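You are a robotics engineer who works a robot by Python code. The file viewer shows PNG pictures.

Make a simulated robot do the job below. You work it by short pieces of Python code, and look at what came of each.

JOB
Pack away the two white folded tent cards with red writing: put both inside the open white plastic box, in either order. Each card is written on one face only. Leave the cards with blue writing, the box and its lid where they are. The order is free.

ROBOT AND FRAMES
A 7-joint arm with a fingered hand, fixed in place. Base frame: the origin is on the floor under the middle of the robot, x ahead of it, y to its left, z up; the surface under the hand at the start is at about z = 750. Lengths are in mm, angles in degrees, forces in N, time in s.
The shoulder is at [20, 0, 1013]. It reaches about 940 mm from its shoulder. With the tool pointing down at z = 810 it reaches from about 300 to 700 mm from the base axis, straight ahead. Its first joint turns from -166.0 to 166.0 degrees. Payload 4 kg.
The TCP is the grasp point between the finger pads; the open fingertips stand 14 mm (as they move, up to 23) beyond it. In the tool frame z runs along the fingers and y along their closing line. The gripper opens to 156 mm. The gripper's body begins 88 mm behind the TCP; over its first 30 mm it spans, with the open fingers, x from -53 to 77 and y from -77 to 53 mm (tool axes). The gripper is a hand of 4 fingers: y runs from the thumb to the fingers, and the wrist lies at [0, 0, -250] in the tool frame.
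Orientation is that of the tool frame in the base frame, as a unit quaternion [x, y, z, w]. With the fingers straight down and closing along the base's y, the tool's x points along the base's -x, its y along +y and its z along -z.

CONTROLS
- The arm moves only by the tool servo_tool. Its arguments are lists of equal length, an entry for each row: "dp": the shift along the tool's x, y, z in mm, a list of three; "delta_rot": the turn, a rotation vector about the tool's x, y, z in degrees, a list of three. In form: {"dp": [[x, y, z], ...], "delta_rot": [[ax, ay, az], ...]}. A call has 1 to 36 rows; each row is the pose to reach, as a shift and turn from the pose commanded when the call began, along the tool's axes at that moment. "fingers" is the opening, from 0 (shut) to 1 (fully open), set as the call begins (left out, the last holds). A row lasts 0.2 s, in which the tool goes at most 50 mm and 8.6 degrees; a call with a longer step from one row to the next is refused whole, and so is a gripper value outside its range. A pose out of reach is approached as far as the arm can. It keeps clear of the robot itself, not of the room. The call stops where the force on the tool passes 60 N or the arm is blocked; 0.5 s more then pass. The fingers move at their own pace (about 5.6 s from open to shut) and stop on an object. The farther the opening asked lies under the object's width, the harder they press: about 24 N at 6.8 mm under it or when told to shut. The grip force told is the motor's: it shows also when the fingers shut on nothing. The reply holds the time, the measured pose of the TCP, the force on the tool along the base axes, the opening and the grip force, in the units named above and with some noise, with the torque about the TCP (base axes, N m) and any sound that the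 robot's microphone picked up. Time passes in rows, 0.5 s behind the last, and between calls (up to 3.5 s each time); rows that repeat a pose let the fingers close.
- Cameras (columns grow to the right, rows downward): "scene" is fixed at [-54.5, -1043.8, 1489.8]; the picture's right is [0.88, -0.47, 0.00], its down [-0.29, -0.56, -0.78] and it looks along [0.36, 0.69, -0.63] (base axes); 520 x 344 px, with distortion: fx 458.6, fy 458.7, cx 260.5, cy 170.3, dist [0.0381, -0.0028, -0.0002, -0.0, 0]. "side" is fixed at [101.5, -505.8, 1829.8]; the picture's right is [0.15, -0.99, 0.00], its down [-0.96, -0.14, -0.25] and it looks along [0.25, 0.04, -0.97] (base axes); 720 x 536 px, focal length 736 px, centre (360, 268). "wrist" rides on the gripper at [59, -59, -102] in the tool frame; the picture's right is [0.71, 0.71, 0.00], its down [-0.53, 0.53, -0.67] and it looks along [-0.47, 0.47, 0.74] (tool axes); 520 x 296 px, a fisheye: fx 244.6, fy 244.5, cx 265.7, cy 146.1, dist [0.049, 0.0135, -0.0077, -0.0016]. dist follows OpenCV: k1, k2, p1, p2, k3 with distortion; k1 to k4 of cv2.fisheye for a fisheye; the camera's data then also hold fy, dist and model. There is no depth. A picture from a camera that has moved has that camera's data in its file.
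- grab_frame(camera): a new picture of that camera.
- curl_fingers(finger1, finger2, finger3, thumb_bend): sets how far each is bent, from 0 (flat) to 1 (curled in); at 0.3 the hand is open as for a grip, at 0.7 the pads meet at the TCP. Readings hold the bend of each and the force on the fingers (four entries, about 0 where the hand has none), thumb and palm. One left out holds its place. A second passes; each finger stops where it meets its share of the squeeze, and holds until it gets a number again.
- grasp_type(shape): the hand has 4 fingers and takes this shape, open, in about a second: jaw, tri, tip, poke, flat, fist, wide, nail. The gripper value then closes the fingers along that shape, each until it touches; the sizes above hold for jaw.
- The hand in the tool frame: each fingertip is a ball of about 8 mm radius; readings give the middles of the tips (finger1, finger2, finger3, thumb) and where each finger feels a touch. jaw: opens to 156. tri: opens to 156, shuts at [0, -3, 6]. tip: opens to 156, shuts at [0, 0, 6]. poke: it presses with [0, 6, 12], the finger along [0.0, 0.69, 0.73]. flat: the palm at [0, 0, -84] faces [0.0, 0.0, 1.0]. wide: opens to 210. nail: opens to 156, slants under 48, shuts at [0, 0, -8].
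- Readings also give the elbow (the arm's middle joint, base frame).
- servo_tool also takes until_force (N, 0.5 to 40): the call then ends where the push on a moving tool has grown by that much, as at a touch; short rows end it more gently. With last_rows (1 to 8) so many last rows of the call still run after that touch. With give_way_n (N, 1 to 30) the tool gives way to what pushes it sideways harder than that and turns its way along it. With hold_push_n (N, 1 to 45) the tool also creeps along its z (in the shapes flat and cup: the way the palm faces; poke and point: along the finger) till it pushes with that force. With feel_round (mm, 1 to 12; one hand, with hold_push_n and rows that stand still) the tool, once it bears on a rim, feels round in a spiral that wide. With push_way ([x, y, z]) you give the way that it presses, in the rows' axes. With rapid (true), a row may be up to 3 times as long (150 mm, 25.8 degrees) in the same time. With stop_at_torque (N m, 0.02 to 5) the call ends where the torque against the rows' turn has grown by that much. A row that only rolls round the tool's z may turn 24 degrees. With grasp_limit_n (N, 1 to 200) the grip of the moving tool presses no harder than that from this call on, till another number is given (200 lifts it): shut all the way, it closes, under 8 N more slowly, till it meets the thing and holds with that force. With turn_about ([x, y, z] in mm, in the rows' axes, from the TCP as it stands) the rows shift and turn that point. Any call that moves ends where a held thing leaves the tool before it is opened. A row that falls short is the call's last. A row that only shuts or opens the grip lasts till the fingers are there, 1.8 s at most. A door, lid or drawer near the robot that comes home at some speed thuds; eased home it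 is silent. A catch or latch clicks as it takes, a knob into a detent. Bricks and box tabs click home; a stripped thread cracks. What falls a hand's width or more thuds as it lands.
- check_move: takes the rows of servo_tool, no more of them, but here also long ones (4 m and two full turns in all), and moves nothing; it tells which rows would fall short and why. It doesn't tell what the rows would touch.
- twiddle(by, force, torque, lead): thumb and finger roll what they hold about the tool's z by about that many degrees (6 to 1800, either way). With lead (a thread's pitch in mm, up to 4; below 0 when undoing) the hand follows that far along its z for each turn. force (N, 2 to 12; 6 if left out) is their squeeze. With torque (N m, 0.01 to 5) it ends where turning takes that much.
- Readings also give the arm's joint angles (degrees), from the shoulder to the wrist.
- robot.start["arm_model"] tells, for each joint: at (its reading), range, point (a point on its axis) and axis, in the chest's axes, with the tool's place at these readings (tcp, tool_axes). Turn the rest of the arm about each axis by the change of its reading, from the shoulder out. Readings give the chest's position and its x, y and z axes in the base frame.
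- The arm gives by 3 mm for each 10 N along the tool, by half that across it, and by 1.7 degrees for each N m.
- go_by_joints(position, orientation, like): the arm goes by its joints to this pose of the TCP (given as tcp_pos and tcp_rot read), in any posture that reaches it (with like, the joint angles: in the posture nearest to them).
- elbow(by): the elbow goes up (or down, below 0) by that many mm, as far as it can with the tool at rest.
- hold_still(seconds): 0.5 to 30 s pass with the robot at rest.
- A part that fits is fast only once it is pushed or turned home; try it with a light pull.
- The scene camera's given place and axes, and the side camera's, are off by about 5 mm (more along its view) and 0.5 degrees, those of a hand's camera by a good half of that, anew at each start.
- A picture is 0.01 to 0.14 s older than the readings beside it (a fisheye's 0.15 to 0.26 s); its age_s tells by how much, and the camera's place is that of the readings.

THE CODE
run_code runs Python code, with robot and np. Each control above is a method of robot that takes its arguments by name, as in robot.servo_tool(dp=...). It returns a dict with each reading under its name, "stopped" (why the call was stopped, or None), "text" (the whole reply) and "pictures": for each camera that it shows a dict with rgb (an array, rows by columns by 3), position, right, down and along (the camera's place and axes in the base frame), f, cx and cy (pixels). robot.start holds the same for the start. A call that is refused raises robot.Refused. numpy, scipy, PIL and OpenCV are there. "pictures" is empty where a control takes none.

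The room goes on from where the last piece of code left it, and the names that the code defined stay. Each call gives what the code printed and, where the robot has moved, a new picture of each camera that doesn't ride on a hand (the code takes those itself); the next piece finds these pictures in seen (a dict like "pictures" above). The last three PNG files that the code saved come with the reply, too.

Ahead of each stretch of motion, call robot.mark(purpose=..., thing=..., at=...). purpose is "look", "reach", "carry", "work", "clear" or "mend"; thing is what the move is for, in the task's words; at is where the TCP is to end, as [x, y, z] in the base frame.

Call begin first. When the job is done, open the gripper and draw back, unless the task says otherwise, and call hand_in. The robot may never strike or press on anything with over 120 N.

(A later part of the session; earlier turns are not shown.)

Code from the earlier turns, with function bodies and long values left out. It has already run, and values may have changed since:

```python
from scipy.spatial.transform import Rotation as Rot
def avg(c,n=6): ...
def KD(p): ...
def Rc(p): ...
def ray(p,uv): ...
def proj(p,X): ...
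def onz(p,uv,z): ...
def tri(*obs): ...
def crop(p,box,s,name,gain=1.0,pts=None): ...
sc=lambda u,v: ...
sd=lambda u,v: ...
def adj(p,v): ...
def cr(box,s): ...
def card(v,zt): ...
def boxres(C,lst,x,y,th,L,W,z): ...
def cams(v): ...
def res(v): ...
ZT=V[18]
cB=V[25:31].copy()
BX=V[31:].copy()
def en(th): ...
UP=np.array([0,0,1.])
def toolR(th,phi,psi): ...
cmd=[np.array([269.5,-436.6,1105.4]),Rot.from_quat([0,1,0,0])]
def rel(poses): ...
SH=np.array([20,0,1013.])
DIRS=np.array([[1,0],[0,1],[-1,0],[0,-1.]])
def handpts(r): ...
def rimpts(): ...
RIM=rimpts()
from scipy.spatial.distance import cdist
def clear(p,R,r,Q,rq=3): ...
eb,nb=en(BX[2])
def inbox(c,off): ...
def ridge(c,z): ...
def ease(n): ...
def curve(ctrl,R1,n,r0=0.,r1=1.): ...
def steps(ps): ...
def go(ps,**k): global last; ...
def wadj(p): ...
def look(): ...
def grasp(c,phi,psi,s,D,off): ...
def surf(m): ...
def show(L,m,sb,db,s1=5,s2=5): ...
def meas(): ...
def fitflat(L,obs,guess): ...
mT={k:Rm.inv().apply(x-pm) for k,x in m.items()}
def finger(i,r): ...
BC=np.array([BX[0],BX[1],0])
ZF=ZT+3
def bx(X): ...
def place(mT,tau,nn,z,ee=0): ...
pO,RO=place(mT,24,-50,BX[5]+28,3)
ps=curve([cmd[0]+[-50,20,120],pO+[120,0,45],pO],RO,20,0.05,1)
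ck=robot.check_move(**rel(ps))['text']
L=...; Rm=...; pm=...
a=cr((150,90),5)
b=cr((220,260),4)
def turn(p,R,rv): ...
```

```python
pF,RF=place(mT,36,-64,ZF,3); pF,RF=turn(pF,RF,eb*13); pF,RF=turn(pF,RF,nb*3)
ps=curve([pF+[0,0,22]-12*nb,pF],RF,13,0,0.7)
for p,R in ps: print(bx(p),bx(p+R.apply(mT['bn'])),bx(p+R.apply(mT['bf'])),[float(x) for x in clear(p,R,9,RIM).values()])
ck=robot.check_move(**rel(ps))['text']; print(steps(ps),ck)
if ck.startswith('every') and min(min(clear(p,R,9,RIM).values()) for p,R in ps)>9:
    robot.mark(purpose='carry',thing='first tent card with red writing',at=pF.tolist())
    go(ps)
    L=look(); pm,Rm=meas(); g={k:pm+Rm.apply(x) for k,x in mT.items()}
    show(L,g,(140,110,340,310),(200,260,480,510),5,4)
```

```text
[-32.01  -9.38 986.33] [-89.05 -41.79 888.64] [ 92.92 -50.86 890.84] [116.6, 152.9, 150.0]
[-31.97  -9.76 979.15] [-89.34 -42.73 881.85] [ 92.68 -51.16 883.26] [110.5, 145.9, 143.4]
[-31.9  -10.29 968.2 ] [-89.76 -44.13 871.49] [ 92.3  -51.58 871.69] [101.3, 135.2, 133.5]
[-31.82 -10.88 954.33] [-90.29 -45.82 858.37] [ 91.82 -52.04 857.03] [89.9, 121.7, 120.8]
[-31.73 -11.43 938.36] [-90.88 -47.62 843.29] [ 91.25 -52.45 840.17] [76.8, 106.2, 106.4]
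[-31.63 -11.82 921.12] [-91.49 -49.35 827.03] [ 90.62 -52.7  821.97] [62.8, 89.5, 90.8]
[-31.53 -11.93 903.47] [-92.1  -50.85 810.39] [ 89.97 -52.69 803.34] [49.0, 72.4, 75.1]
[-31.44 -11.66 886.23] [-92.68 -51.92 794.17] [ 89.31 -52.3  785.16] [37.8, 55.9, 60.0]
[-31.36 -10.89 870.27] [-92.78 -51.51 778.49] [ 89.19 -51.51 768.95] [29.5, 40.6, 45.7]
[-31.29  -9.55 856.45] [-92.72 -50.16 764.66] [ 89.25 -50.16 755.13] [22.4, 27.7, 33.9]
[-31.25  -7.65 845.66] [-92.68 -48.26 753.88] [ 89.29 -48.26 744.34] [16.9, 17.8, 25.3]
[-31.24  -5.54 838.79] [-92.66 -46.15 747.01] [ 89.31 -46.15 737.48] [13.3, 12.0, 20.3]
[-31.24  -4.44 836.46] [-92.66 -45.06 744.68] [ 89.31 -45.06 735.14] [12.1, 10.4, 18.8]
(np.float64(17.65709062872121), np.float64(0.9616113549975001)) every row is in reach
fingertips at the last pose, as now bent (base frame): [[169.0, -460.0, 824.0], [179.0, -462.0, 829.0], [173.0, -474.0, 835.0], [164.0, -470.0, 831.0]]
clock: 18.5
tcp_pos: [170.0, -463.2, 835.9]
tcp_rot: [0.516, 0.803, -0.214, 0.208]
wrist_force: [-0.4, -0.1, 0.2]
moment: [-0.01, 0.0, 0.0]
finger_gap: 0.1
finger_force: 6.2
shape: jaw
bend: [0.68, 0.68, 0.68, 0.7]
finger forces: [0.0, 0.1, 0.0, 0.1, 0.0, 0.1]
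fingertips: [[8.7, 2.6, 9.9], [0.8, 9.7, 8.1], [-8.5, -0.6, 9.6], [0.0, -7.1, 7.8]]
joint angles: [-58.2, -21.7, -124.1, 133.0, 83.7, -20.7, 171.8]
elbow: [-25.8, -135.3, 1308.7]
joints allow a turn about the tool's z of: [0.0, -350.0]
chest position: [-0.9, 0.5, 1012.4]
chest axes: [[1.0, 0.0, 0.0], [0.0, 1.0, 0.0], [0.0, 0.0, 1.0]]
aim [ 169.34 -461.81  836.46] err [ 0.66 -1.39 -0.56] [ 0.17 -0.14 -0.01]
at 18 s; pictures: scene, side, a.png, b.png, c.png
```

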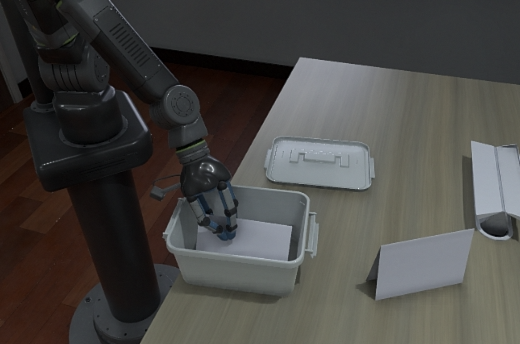

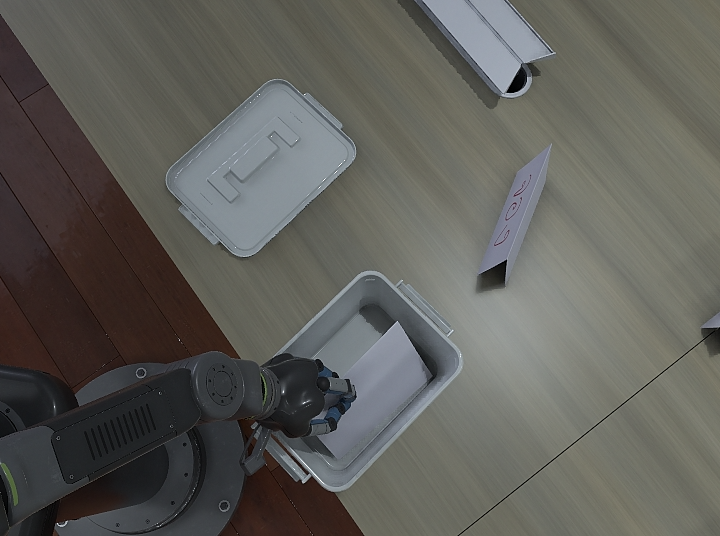

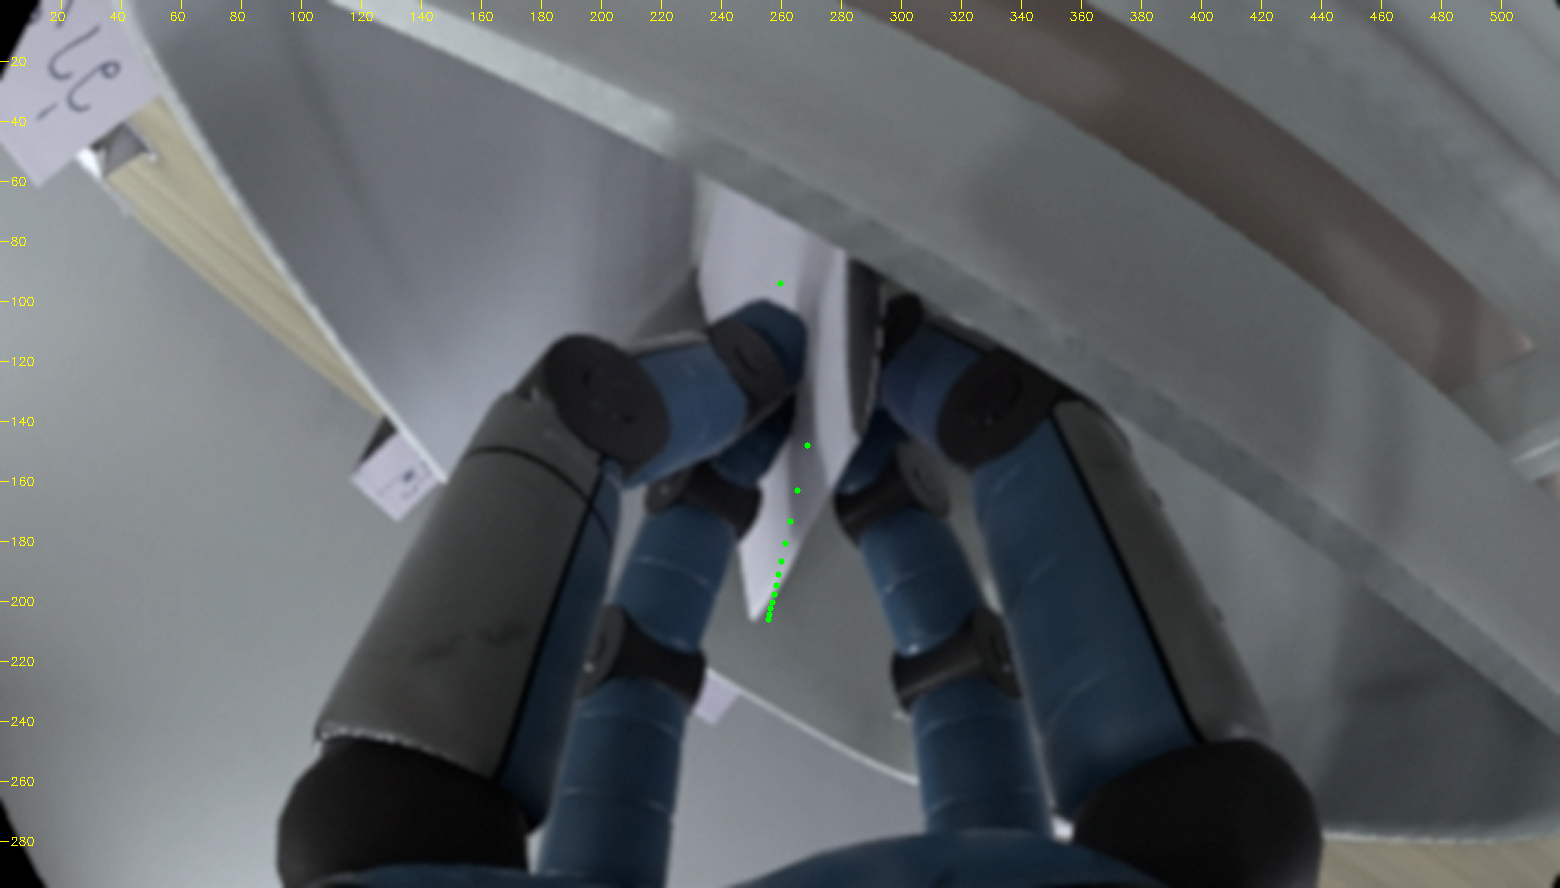

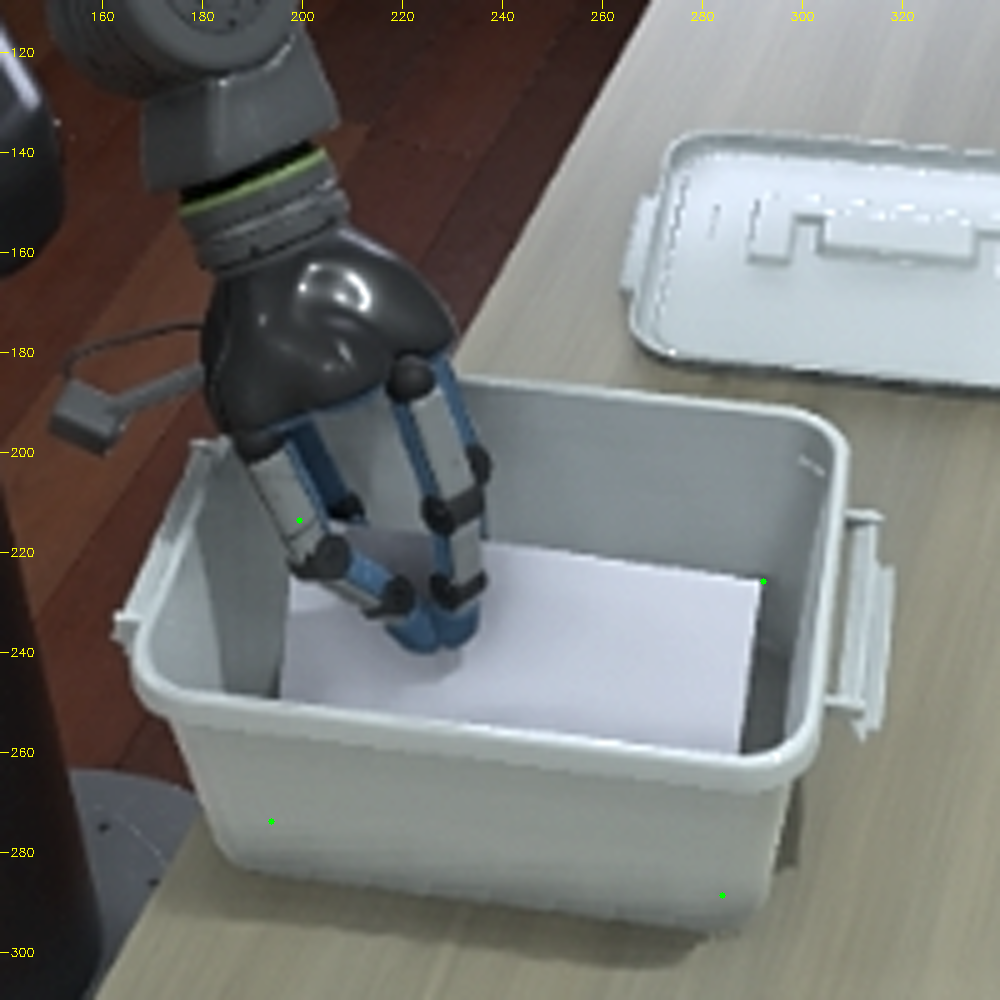

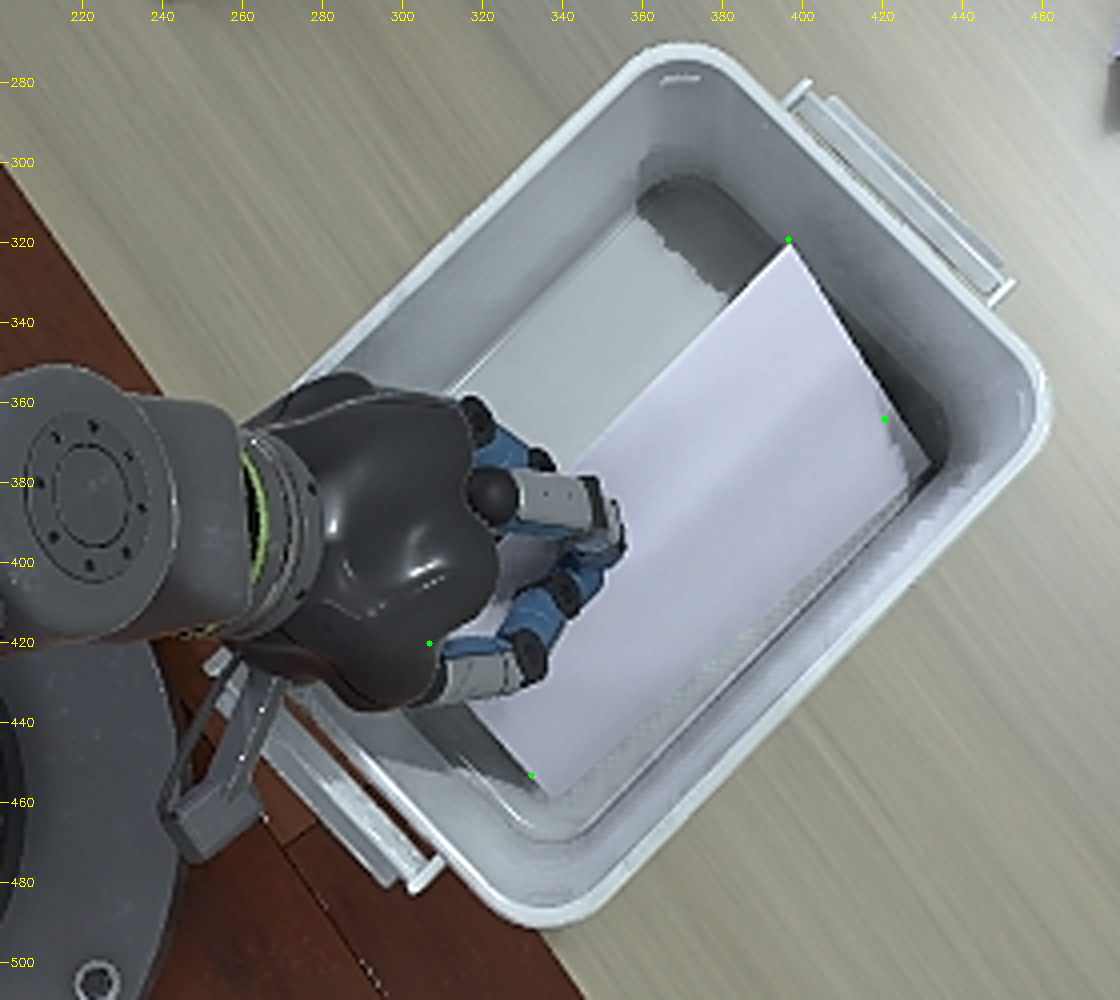

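```python
zt_=RF.apply([0,0,1]); pU=pF-45*zt_+np.array([0,0,85])+5*eb
ps=curve([pF-55*zt_,pU],RF,8)
for p,R in [(pF,RF)]+ps: print(bx(p),[float(x) for x in clear(p,R,30,RIM).values()])
ck=robot.check_move(**rel(ps))['text']; print(steps(ps),ck)
if ck.startswith('every'):
    robot.mark(purpose='clear',thing='first tent card with red writing',at=pU.tolist())
    go([(pF,RF)],fingers=0.27)
    L=look()
    crop(L['wrist'],(0,0,520,296),2,'a.png',1.6);crop(L['scene'],(140,110,340,310),5,'b.png',1.4);crop(L['side'],(200,260,480,510),4,'c.png',1.4)
```

```text
[-31.24  -4.44 836.46] [9.5, 10.4, 18.8]
[-33.47  -2.42 841.  ] [8.2, 12.6, 23.5]
[-38.55   2.26 853.58] [5.9, 22.6, 36.1]
[-43.75   7.34 872.51] [5.3, 40.4, 54.1]
[-47.07  11.09 895.22] [18.7, 62.7, 75.2]
[-48.01  12.95 918.39] [35.5, 85.9, 96.3]
[-47.27  13.31 938.67] [52.5, 106.1, 114.8]
[-46.01  12.97 952.97] [65.8, 120.5, 127.9]
[-45.39  12.73 958.38] [70.9, 125.9, 132.9]
(np.float64(23.261465448803094), np.float64(0.0)) every row is in reach
fingertips at the last pose, as now bent (base frame): [[168.0, -437.0, 946.0], [178.0, -440.0, 950.0], [171.0, -452.0, 957.0], [162.0, -447.0, 953.0]]
clock: 19.4
tcp_pos: [169.9, -463.2, 835.9]
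tcp_rot: [0.516, 0.803, -0.214, 0.208]
wrist_force: [0.3, 0.2, -0.9]
mean force: [-0.15, -0.03, -0.08]
moment: [-0.04, 0.03, -0.01]
finger_gap: 41.7
finger_force: 0.0
shape: jaw
bend: [0.59, 0.59, 0.59, 0.6]
finger forces: [0.0, 0.1, 0.1, 0.1, 0.0, 0.1]
fingertips: [[27.5, 0.1, 5.8], [0.0, 28.5, 6.1], [-29.3, -0.5, 6.0], [-0.3, -29.6, 5.8]]
joint angles: [-58.2, -21.7, -124.1, 133.0, 83.7, -20.7, 171.8]
elbow: [-25.8, -135.3, 1308.7]
joints allow a turn about the tool's z of: [0.0, -350.0]
chest position: [-0.9, 0.5, 1012.4]
chest axes: [[1.0, 0.0, 0.0], [0.0, 1.0, 0.0], [0.0, 0.0, 1.0]]
aim [ 169.34 -461.81  836.46] err [ 0.56 -1.39 -0.56] [ 0.17 -0.14 -0.01]
at 19 s; pictures: scene, side, a.png, b.png, c.png
```

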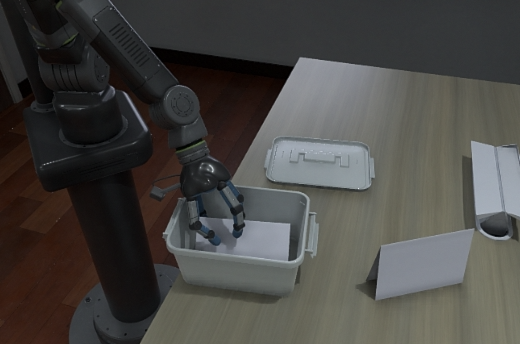

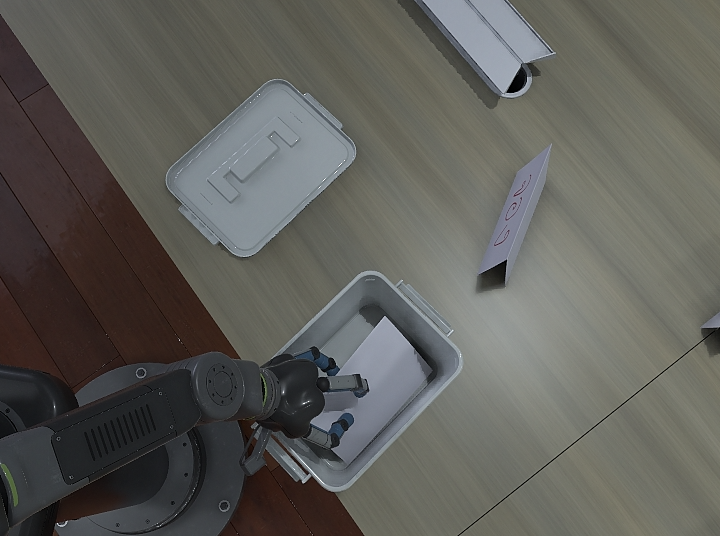

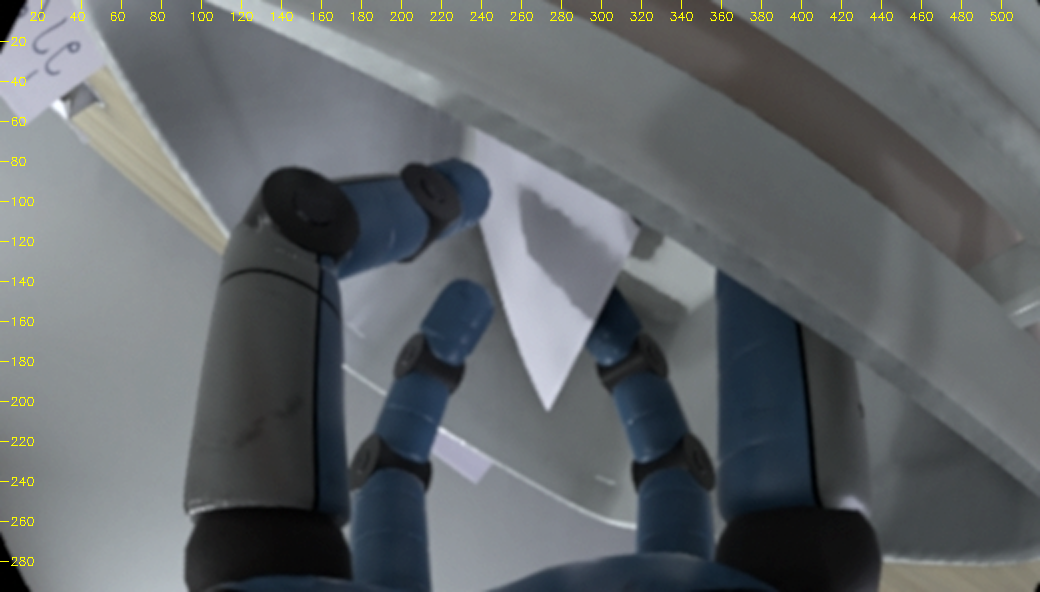

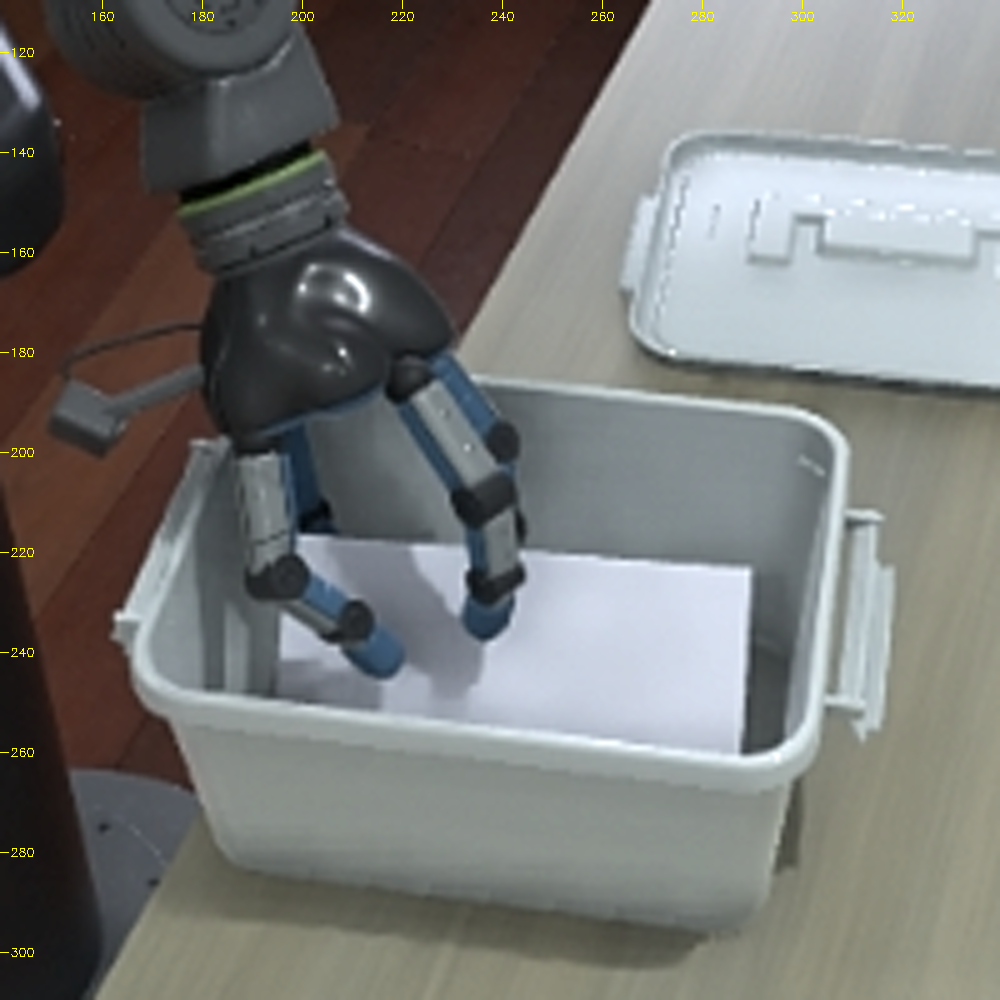

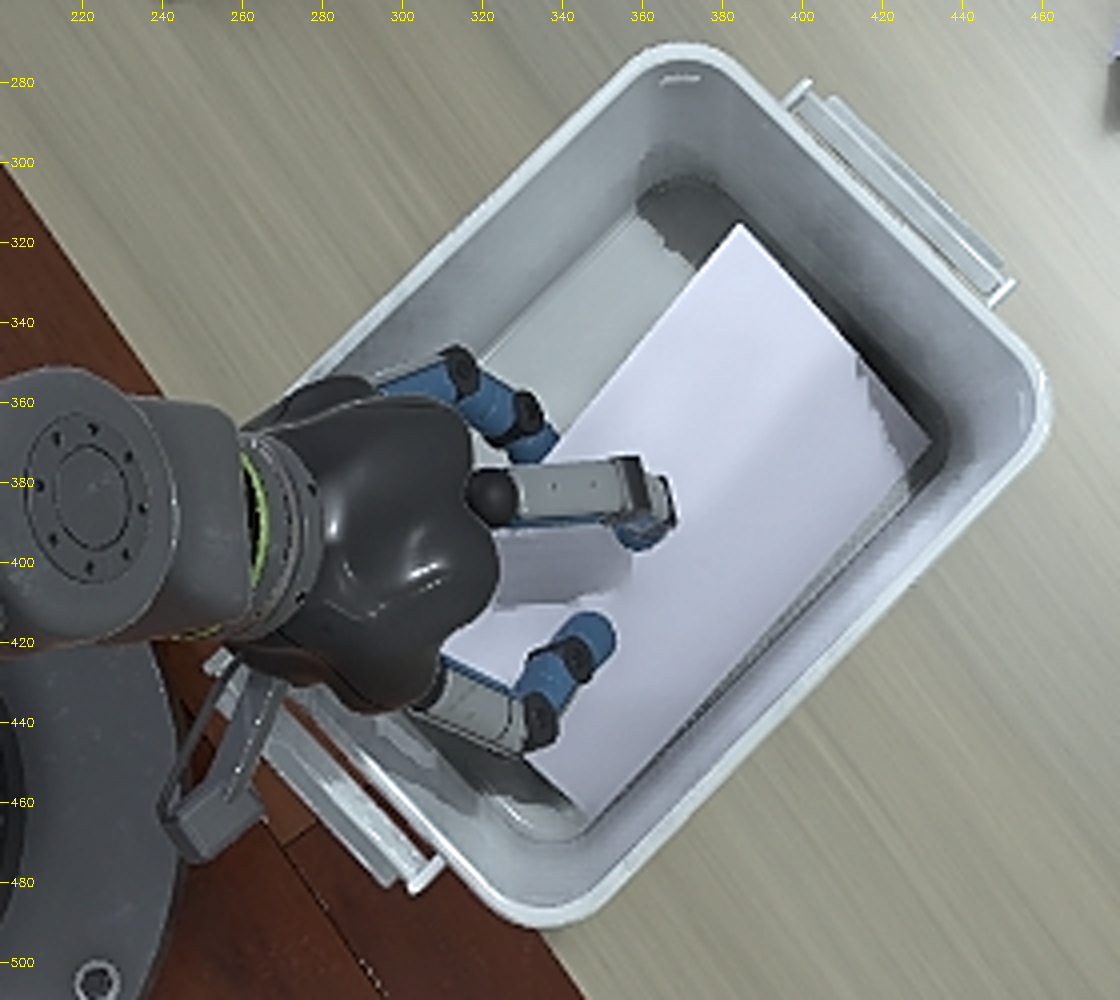

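```python
pU=pF+28*nb+25*eb+105*UP
ps=curve([pF+30*nb+52*UP+2*eb,pU],RF,8)
for p,R in [(pF,RF)]+ps: print(bx(p),[float(x) for x in clear(p,R,29,RIM).values()])
ck=robot.check_move(**rel(ps))['text']; print(steps(ps),ck)
if ck.startswith('every') and min(min(clear(p,R,29,RIM).values()) for p,R in ps)>4:
    robot.mark(purpose='clear',thing='first tent card with red writing',at=pU.tolist())
    go(ps)
    L=look()
    crop(L['wrist'],(0,0,520,296),2,'a.png',1.6);crop(L['scene'],(140,110,340,310),5,'b.png',1.4);crop(L['side'],(200,260,480,510),4,'c.png',1.4)
```

```text
[-31.24  -4.44 836.46] [9.6, 10.4, 18.8]
[-31.04  -2.04 840.71] [10.7, 13.7, 21.5]
[-30.16   3.86 852.12] [12.3, 24.1, 29.7]
[-27.99  11.04 868.69] [17.3, 38.0, 42.8]
[-24.11  17.41 888.16] [25.7, 56.2, 59.5]
[-18.73  21.6  907.87] [38.5, 75.5, 77.2]
[-12.88  23.41 925.  ] [49.7, 92.5, 93.2]
[ -8.15  23.67 936.97] [58.3, 104.5, 104.7]
[ -6.24  23.56 941.46] [61.9, 109.0, 109.1]
(np.float64(20.85245836721431), np.float64(0.0)) every row is in reach
fingertips at the last pose, as now bent (base frame): [[195.0, -437.0, 921.0], [233.0, -447.0, 933.0], [217.0, -480.0, 953.0], [180.0, -469.0, 941.0]]
clock: 21.4
tcp_pos: [205.2, -454.6, 940.8]
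tcp_rot: [0.516, 0.803, -0.214, 0.208]
wrist_force: [-0.4, -0.1, 0.8]
moment: [-0.01, -0.01, -0.03]
finger_gap: 41.7
finger_force: 0.0
shape: jaw
bend: [0.59, 0.59, 0.59, 0.59]
finger forces: [0.0, 0.0, 0.0, 0.1, 0.0, 0.0]
fingertips: [[27.5, 0.1, 5.8], [0.0, 28.5, 6.1], [-29.3, -0.5, 6.0], [-0.3, -29.6, 5.8]]
joint angles: [-30.1, -12.7, -88.6, 127.2, 127.5, -27.9, 135.1]
elbow: [-21.2, -69.8, 1328.0]
joints allow a turn about the tool's z of: [60.0, -320.0]
chest position: [-0.9, 0.5, 1012.4]
chest axes: [[1.0, 0.0, 0.0], [0.0, 1.0, 0.0], [0.0, 0.0, 1.0]]
aim [ 206.15 -454.43  941.46] err [-0.95 -0.17 -0.66] [ 0.17 -0.14 -0.01]
at 21 s; pictures: scene, side, a.png, b.png, c.png
```

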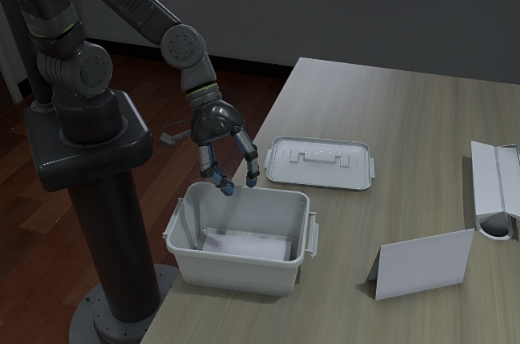

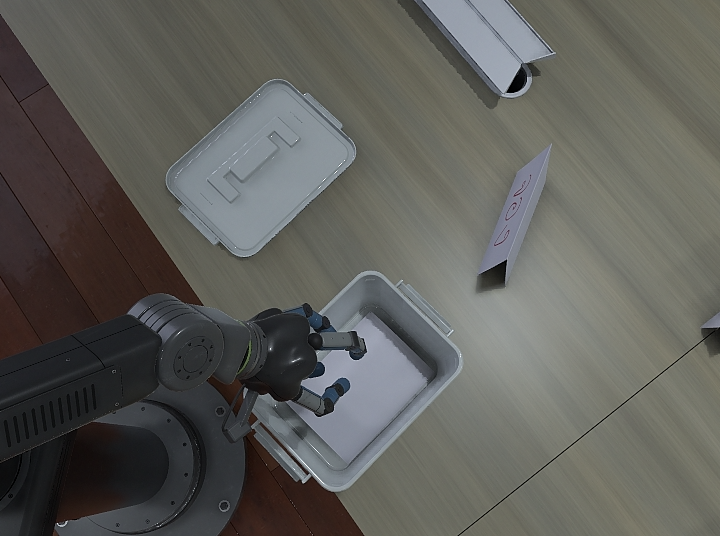

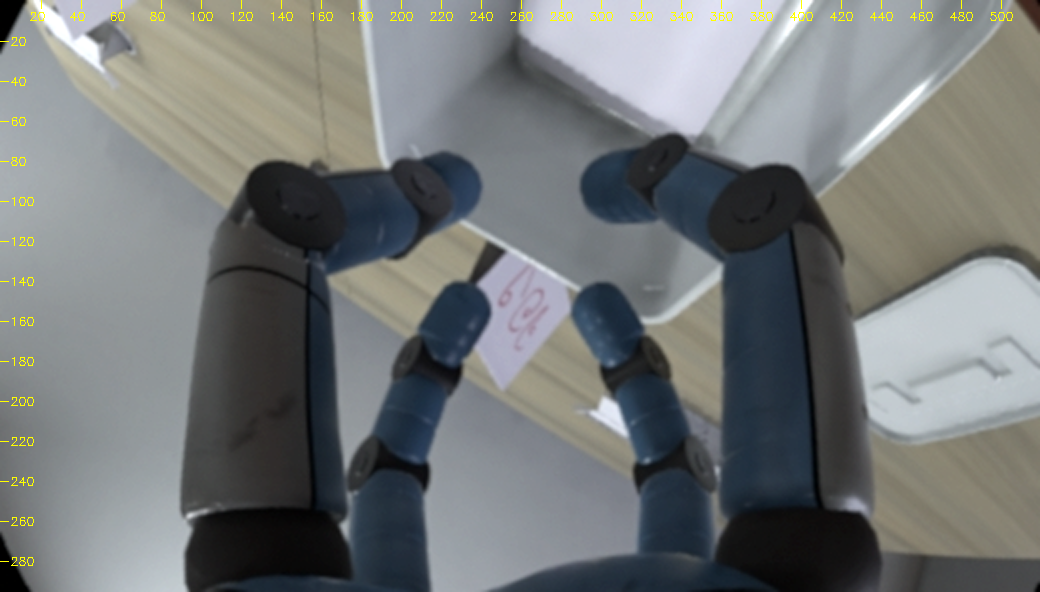

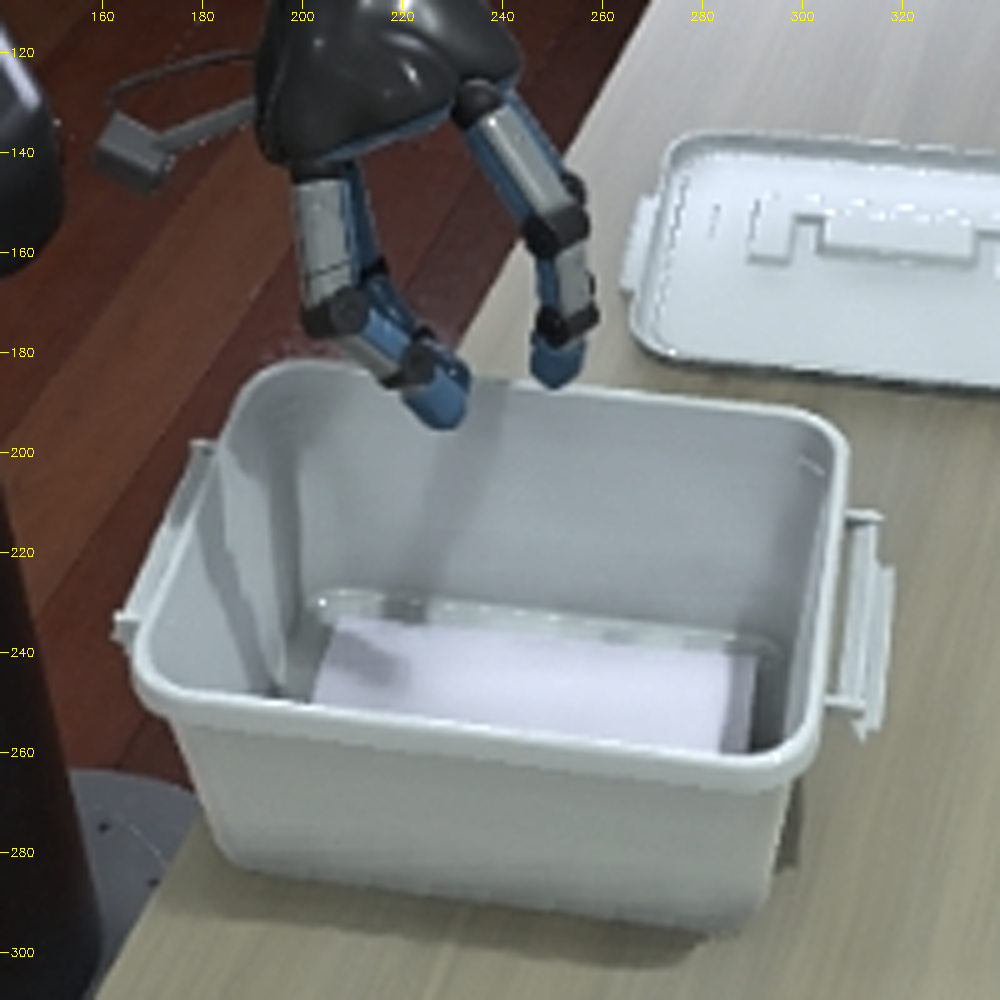

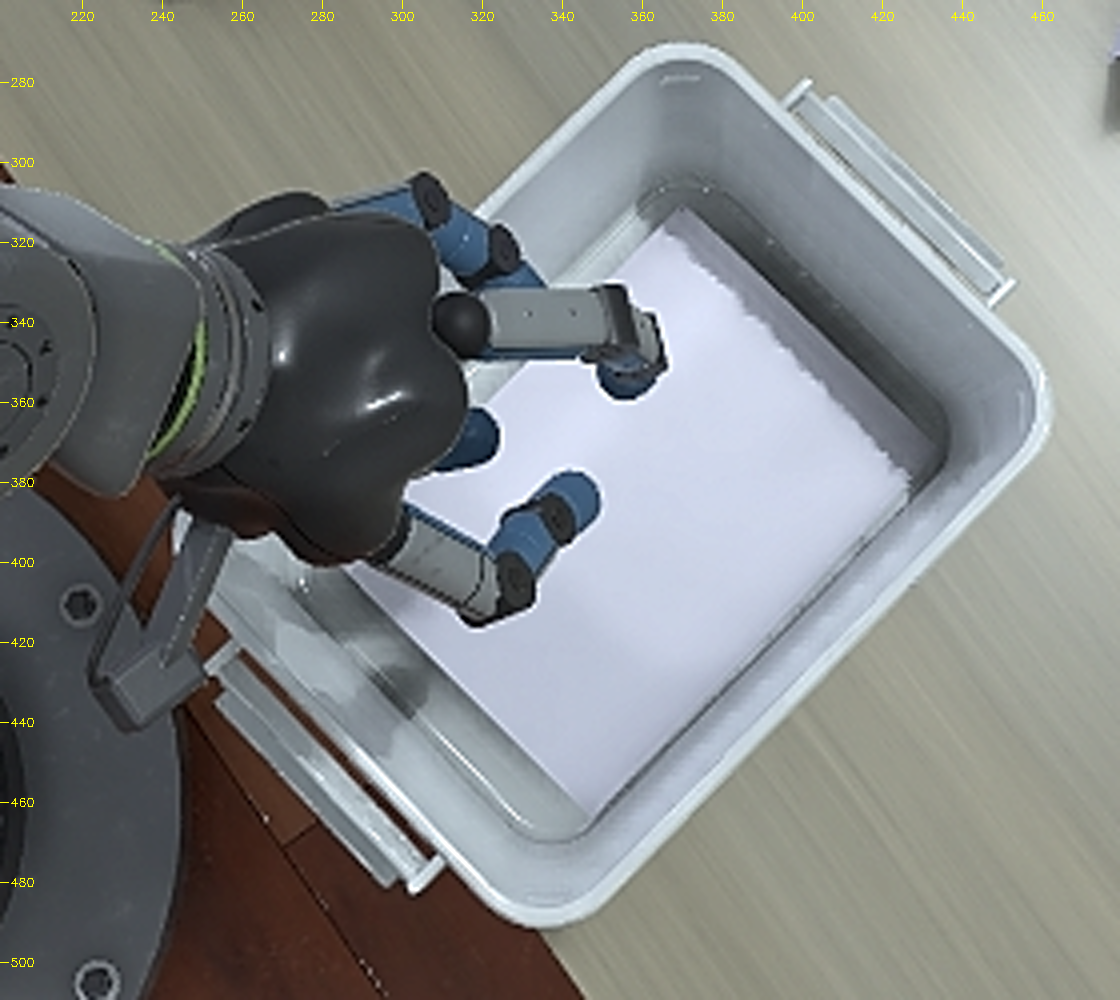

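```python
crop(L['wrist'],(200,100,330,210),7,'a.png',1.6,proj(L['wrist'],np.array(list(card(cB,ZT).values()))))
eB,nB=en(cB[2])
def grasp2(c,phi,psi,s,D,off):
    e,n=en(c[2]); R=Rot.from_rotvec(-np.radians(phi)*e)*toolR(c[2],0,psi); M=np.array([c[0],c[1],ZT+c[4]-D])-s*e+off*n
    return M-R.apply([0,0,6]),R
for args in [(18,20,24,30,3),(20,18,24,30,4),(17,21,24,30,3),(16,20,30,30,3)]:
    p,R=grasp2(cB,*args); print(args,p,R.apply([0,0,1]),np.linalg.norm(p+R.apply([0,0,-250])-SH))
pB,RB=grasp2(cB,18,20,24,30,3)
ps=curve([pB+115*UP-75*eB+20*nB,pB+60*UP-25*eB,pB],RB,18,0,0.75)
for p,R in ps: print(p,round(np.linalg.norm(p+R.apply([0,0,-250])-SH)),min(clear(p,R,43,surf(card(cB,ZT)),0).values()),min(clear(p,R,43,RIM).values()))
print(steps(ps),robot.check_move(**rel(ps))['text'])
```

```text
(18, 20, 24, 30, 3) [ 444.67 -667.6   850.56] [ 0.26 -0.37 -0.89] 681.9436043787109
(20, 18, 24, 30, 4) [ 445.17 -666.48  850.56] [ 0.22 -0.39 -0.89] 681.3427064296573
(17, 21, 24, 30, 3) [ 444.55 -667.67  850.55] [ 0.28 -0.35 -0.89] 681.9941880548505
(16, 20, 30, 30, 3) [ 438.81 -666.29  850.62] [ 0.27 -0.34 -0.9 ] 683.4241322333339
[ 208.48 -456.82  941.79] 380 231.8 55.7
[ 215.12 -463.62  942.7 ] 390 223.0 57.6
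[ 225.54 -474.29  944.09] 405 209.5 60.6
[ 239.21 -488.25  945.81] 425 192.1 64.5
[ 255.6  -504.96  947.7 ] 449 171.8 64.7
[ 274.2  -523.87  949.57] 476 149.9 59.2
[ 294.48 -544.4   951.22] 506 127.7 52.1
[ 315.93 -566.    952.38] 538 107.4 43.8
[ 338.03 -588.06  952.68] 570 91.3 49.7
[ 360.26 -609.96  951.55] 602 82.1 64.9
[ 382.05 -630.84  947.63] 632 64.8 79.8
[ 401.21 -647.23  934.84] 655 42.2 90.8
[ 414.88 -655.76  913.73] 665 25.6 90.9
[ 425.62 -661.03  893.53] 672 18.8 81.2
[ 433.85 -664.29  876.03] 676 14.5 71.9
[ 439.78 -666.23  862.42] 679 11.7 66.3
[ 443.42 -667.27  853.65] 681 10.1 63.7
[ 444.67 -667.6   850.56] 682 9.5 62.9
(np.float64(31.22956672817848), np.float64(1.7466908155197238)) every row is in reach
fingertips at the last pose, as now bent (base frame): [[431.0, -649.0, 833.0], [470.0, -654.0, 846.0], [460.0, -692.0, 859.0], [422.0, -687.0, 846.0]]
at 21 s; pictures: scene, side, a.png
```

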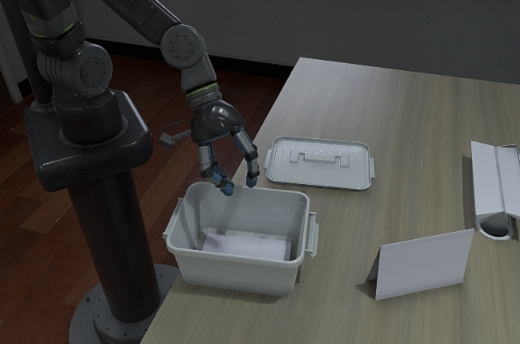

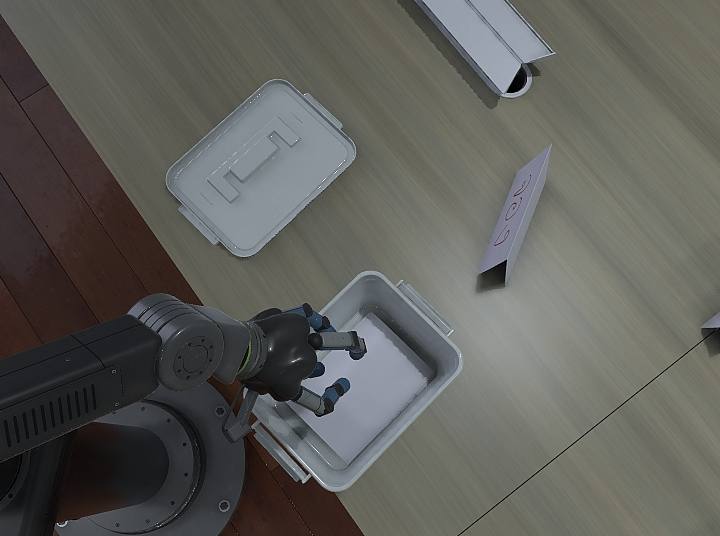

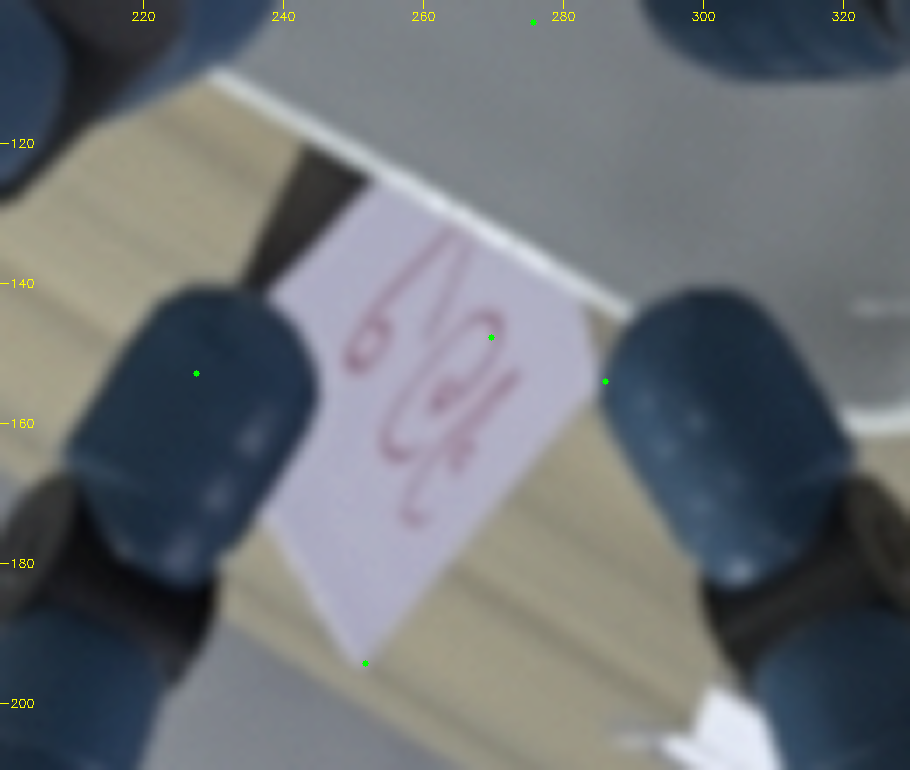

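```python
robot.mark(purpose='reach',thing='second tent card with red writing',at=pB.tolist())
go(ps,fingers=0.45)
L=look(); show(L,card(cB,ZT),(330,150,500,320),(430,120,600,320),5,4)
```

```text
clock: 25.5
tcp_pos: [445.2, -667.9, 851.6]
tcp_rot: [0.46, 0.857, -0.104, 0.207]
wrist_force: [0.3, -0.1, 0.7]
moment: [0.0, 0.01, 0.0]
finger_gap: 69.4
finger_force: 0.0
shape: jaw
bend: [0.52, 0.52, 0.52, 0.52]
finger forces: [0.0, 0.0, 0.1, 0.0, 0.0, 0.0]
fingertips: [[43.4, 0.2, 6.5], [0.4, 42.7, 6.4], [-43.0, -0.2, 6.2], [0.0, -44.2, 5.9]]
joint angles: [-106.5, -75.3, -120.4, 34.2, 118.0, -60.0, 103.4]
elbow: [140.2, -297.0, 1078.0]
joints allow a turn about the tool's z of: [70.0, -270.0]
chest position: [-0.9, 0.5, 1012.4]
chest axes: [[1.0, 0.0, 0.0], [0.0, 1.0, 0.0], [0.0, 0.0, 1.0]]
aim [ 444.67 -667.6   850.56] err [ 0.53 -0.3   1.04] [-0.09 -0.11 -0.22]
at 25 s; pictures: scene, side, a.png, b.png, c.png
```

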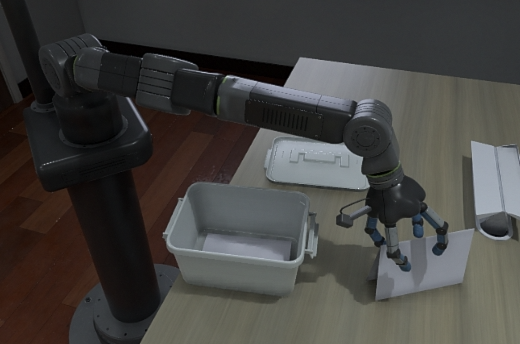

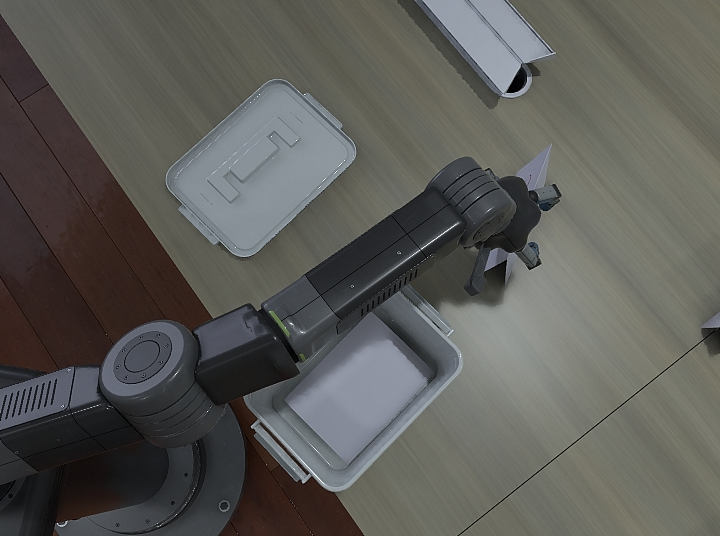

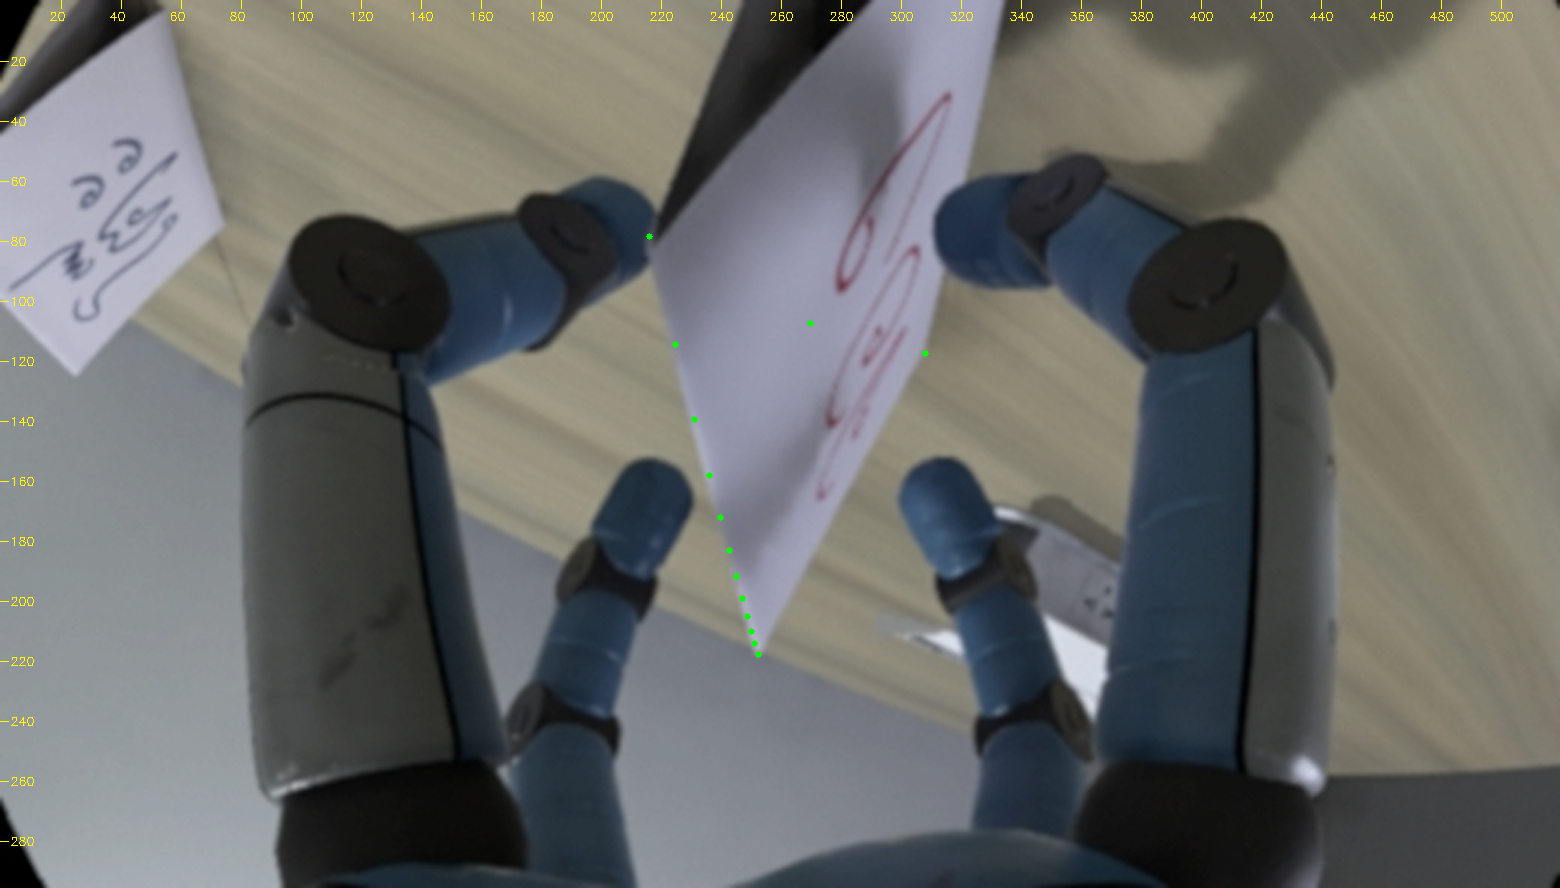

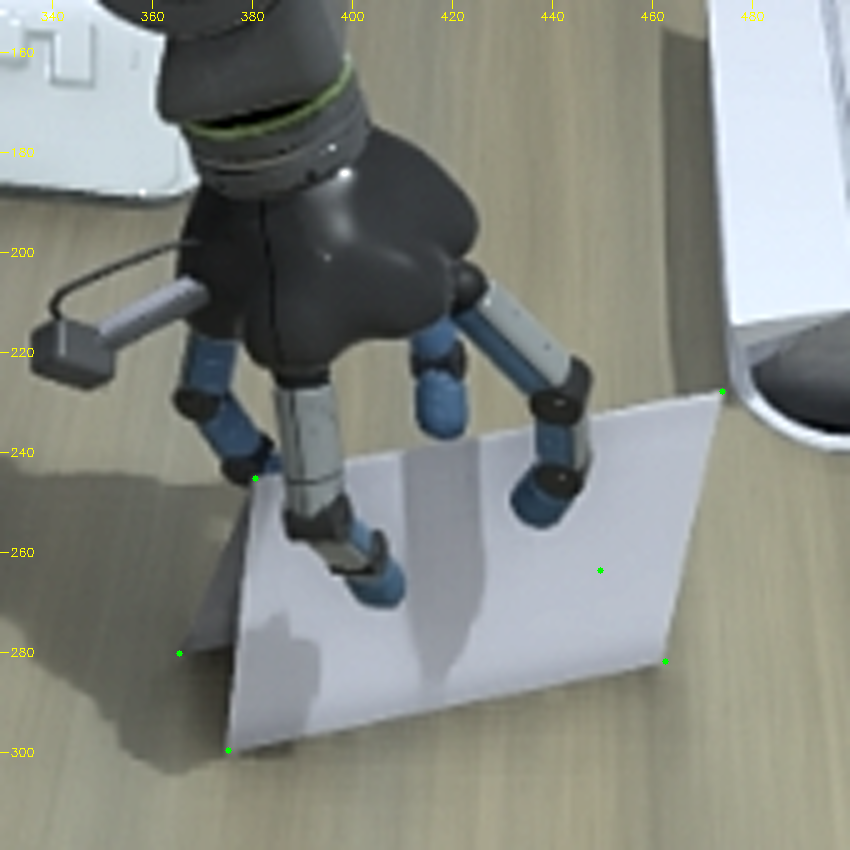

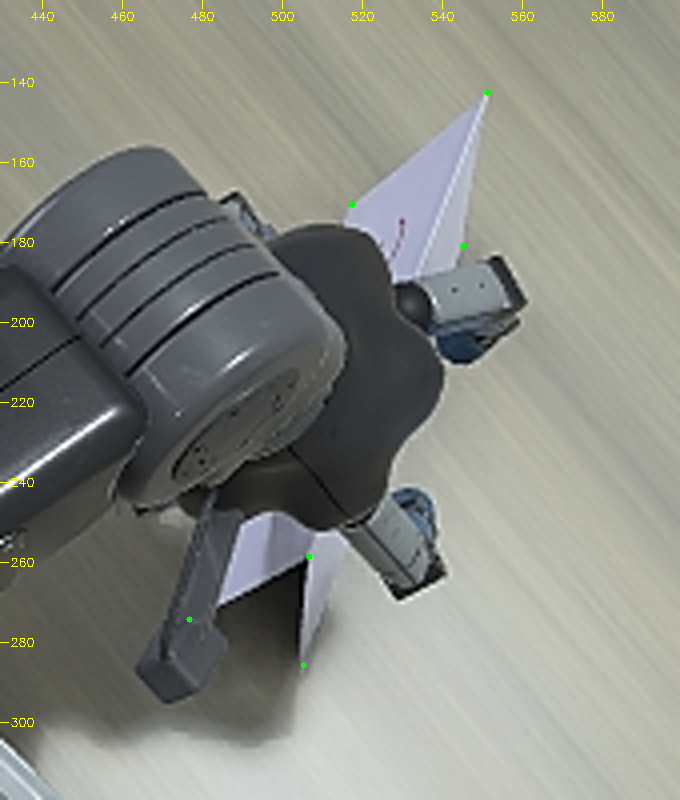

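```python
go([(pB,RB)]*2,fingers=0,grasp_limit_n=6)
L=look(); show(L,card(cB,ZT),(330,150,500,320),(430,120,600,320),5,4)
```

```text
clock: 28.7
tcp_pos: [445.0, -668.0, 851.6]
tcp_rot: [0.46, 0.857, -0.104, 0.207]
wrist_force: [-0.3, -0.3, -0.6]
mean force: [-0.01, -0.1, 0.23]
moment: [0.03, 0.0, -0.01]
finger_gap: 0.0
finger_force: 6.1
shape: jaw
bend: [0.68, 0.68, 0.69, 0.7]
finger forces: [0.1, 0.0, 0.1, 0.0, 0.0, 0.1]
fingertips: [[10.3, 1.6, 9.3], [1.2, 9.5, 9.1], [-8.9, -1.6, 7.5], [0.2, -8.7, 8.2]]
joint angles: [-106.4, -75.2, -120.4, 34.2, 118.0, -60.0, 103.4]
elbow: [140.2, -297.0, 1078.0]
joints allow a turn about the tool's z of: [70.0, -270.0]
chest position: [-0.9, 0.5, 1012.4]
chest axes: [[1.0, 0.0, 0.0], [0.0, 1.0, 0.0], [0.0, 0.0, 1.0]]
aim [ 444.67 -667.6   850.56] err [ 0.33 -0.4   1.04] [-0.09 -0.11 -0.22]
at 29 s; pictures: scene, side, a.png, b.png, c.png
```

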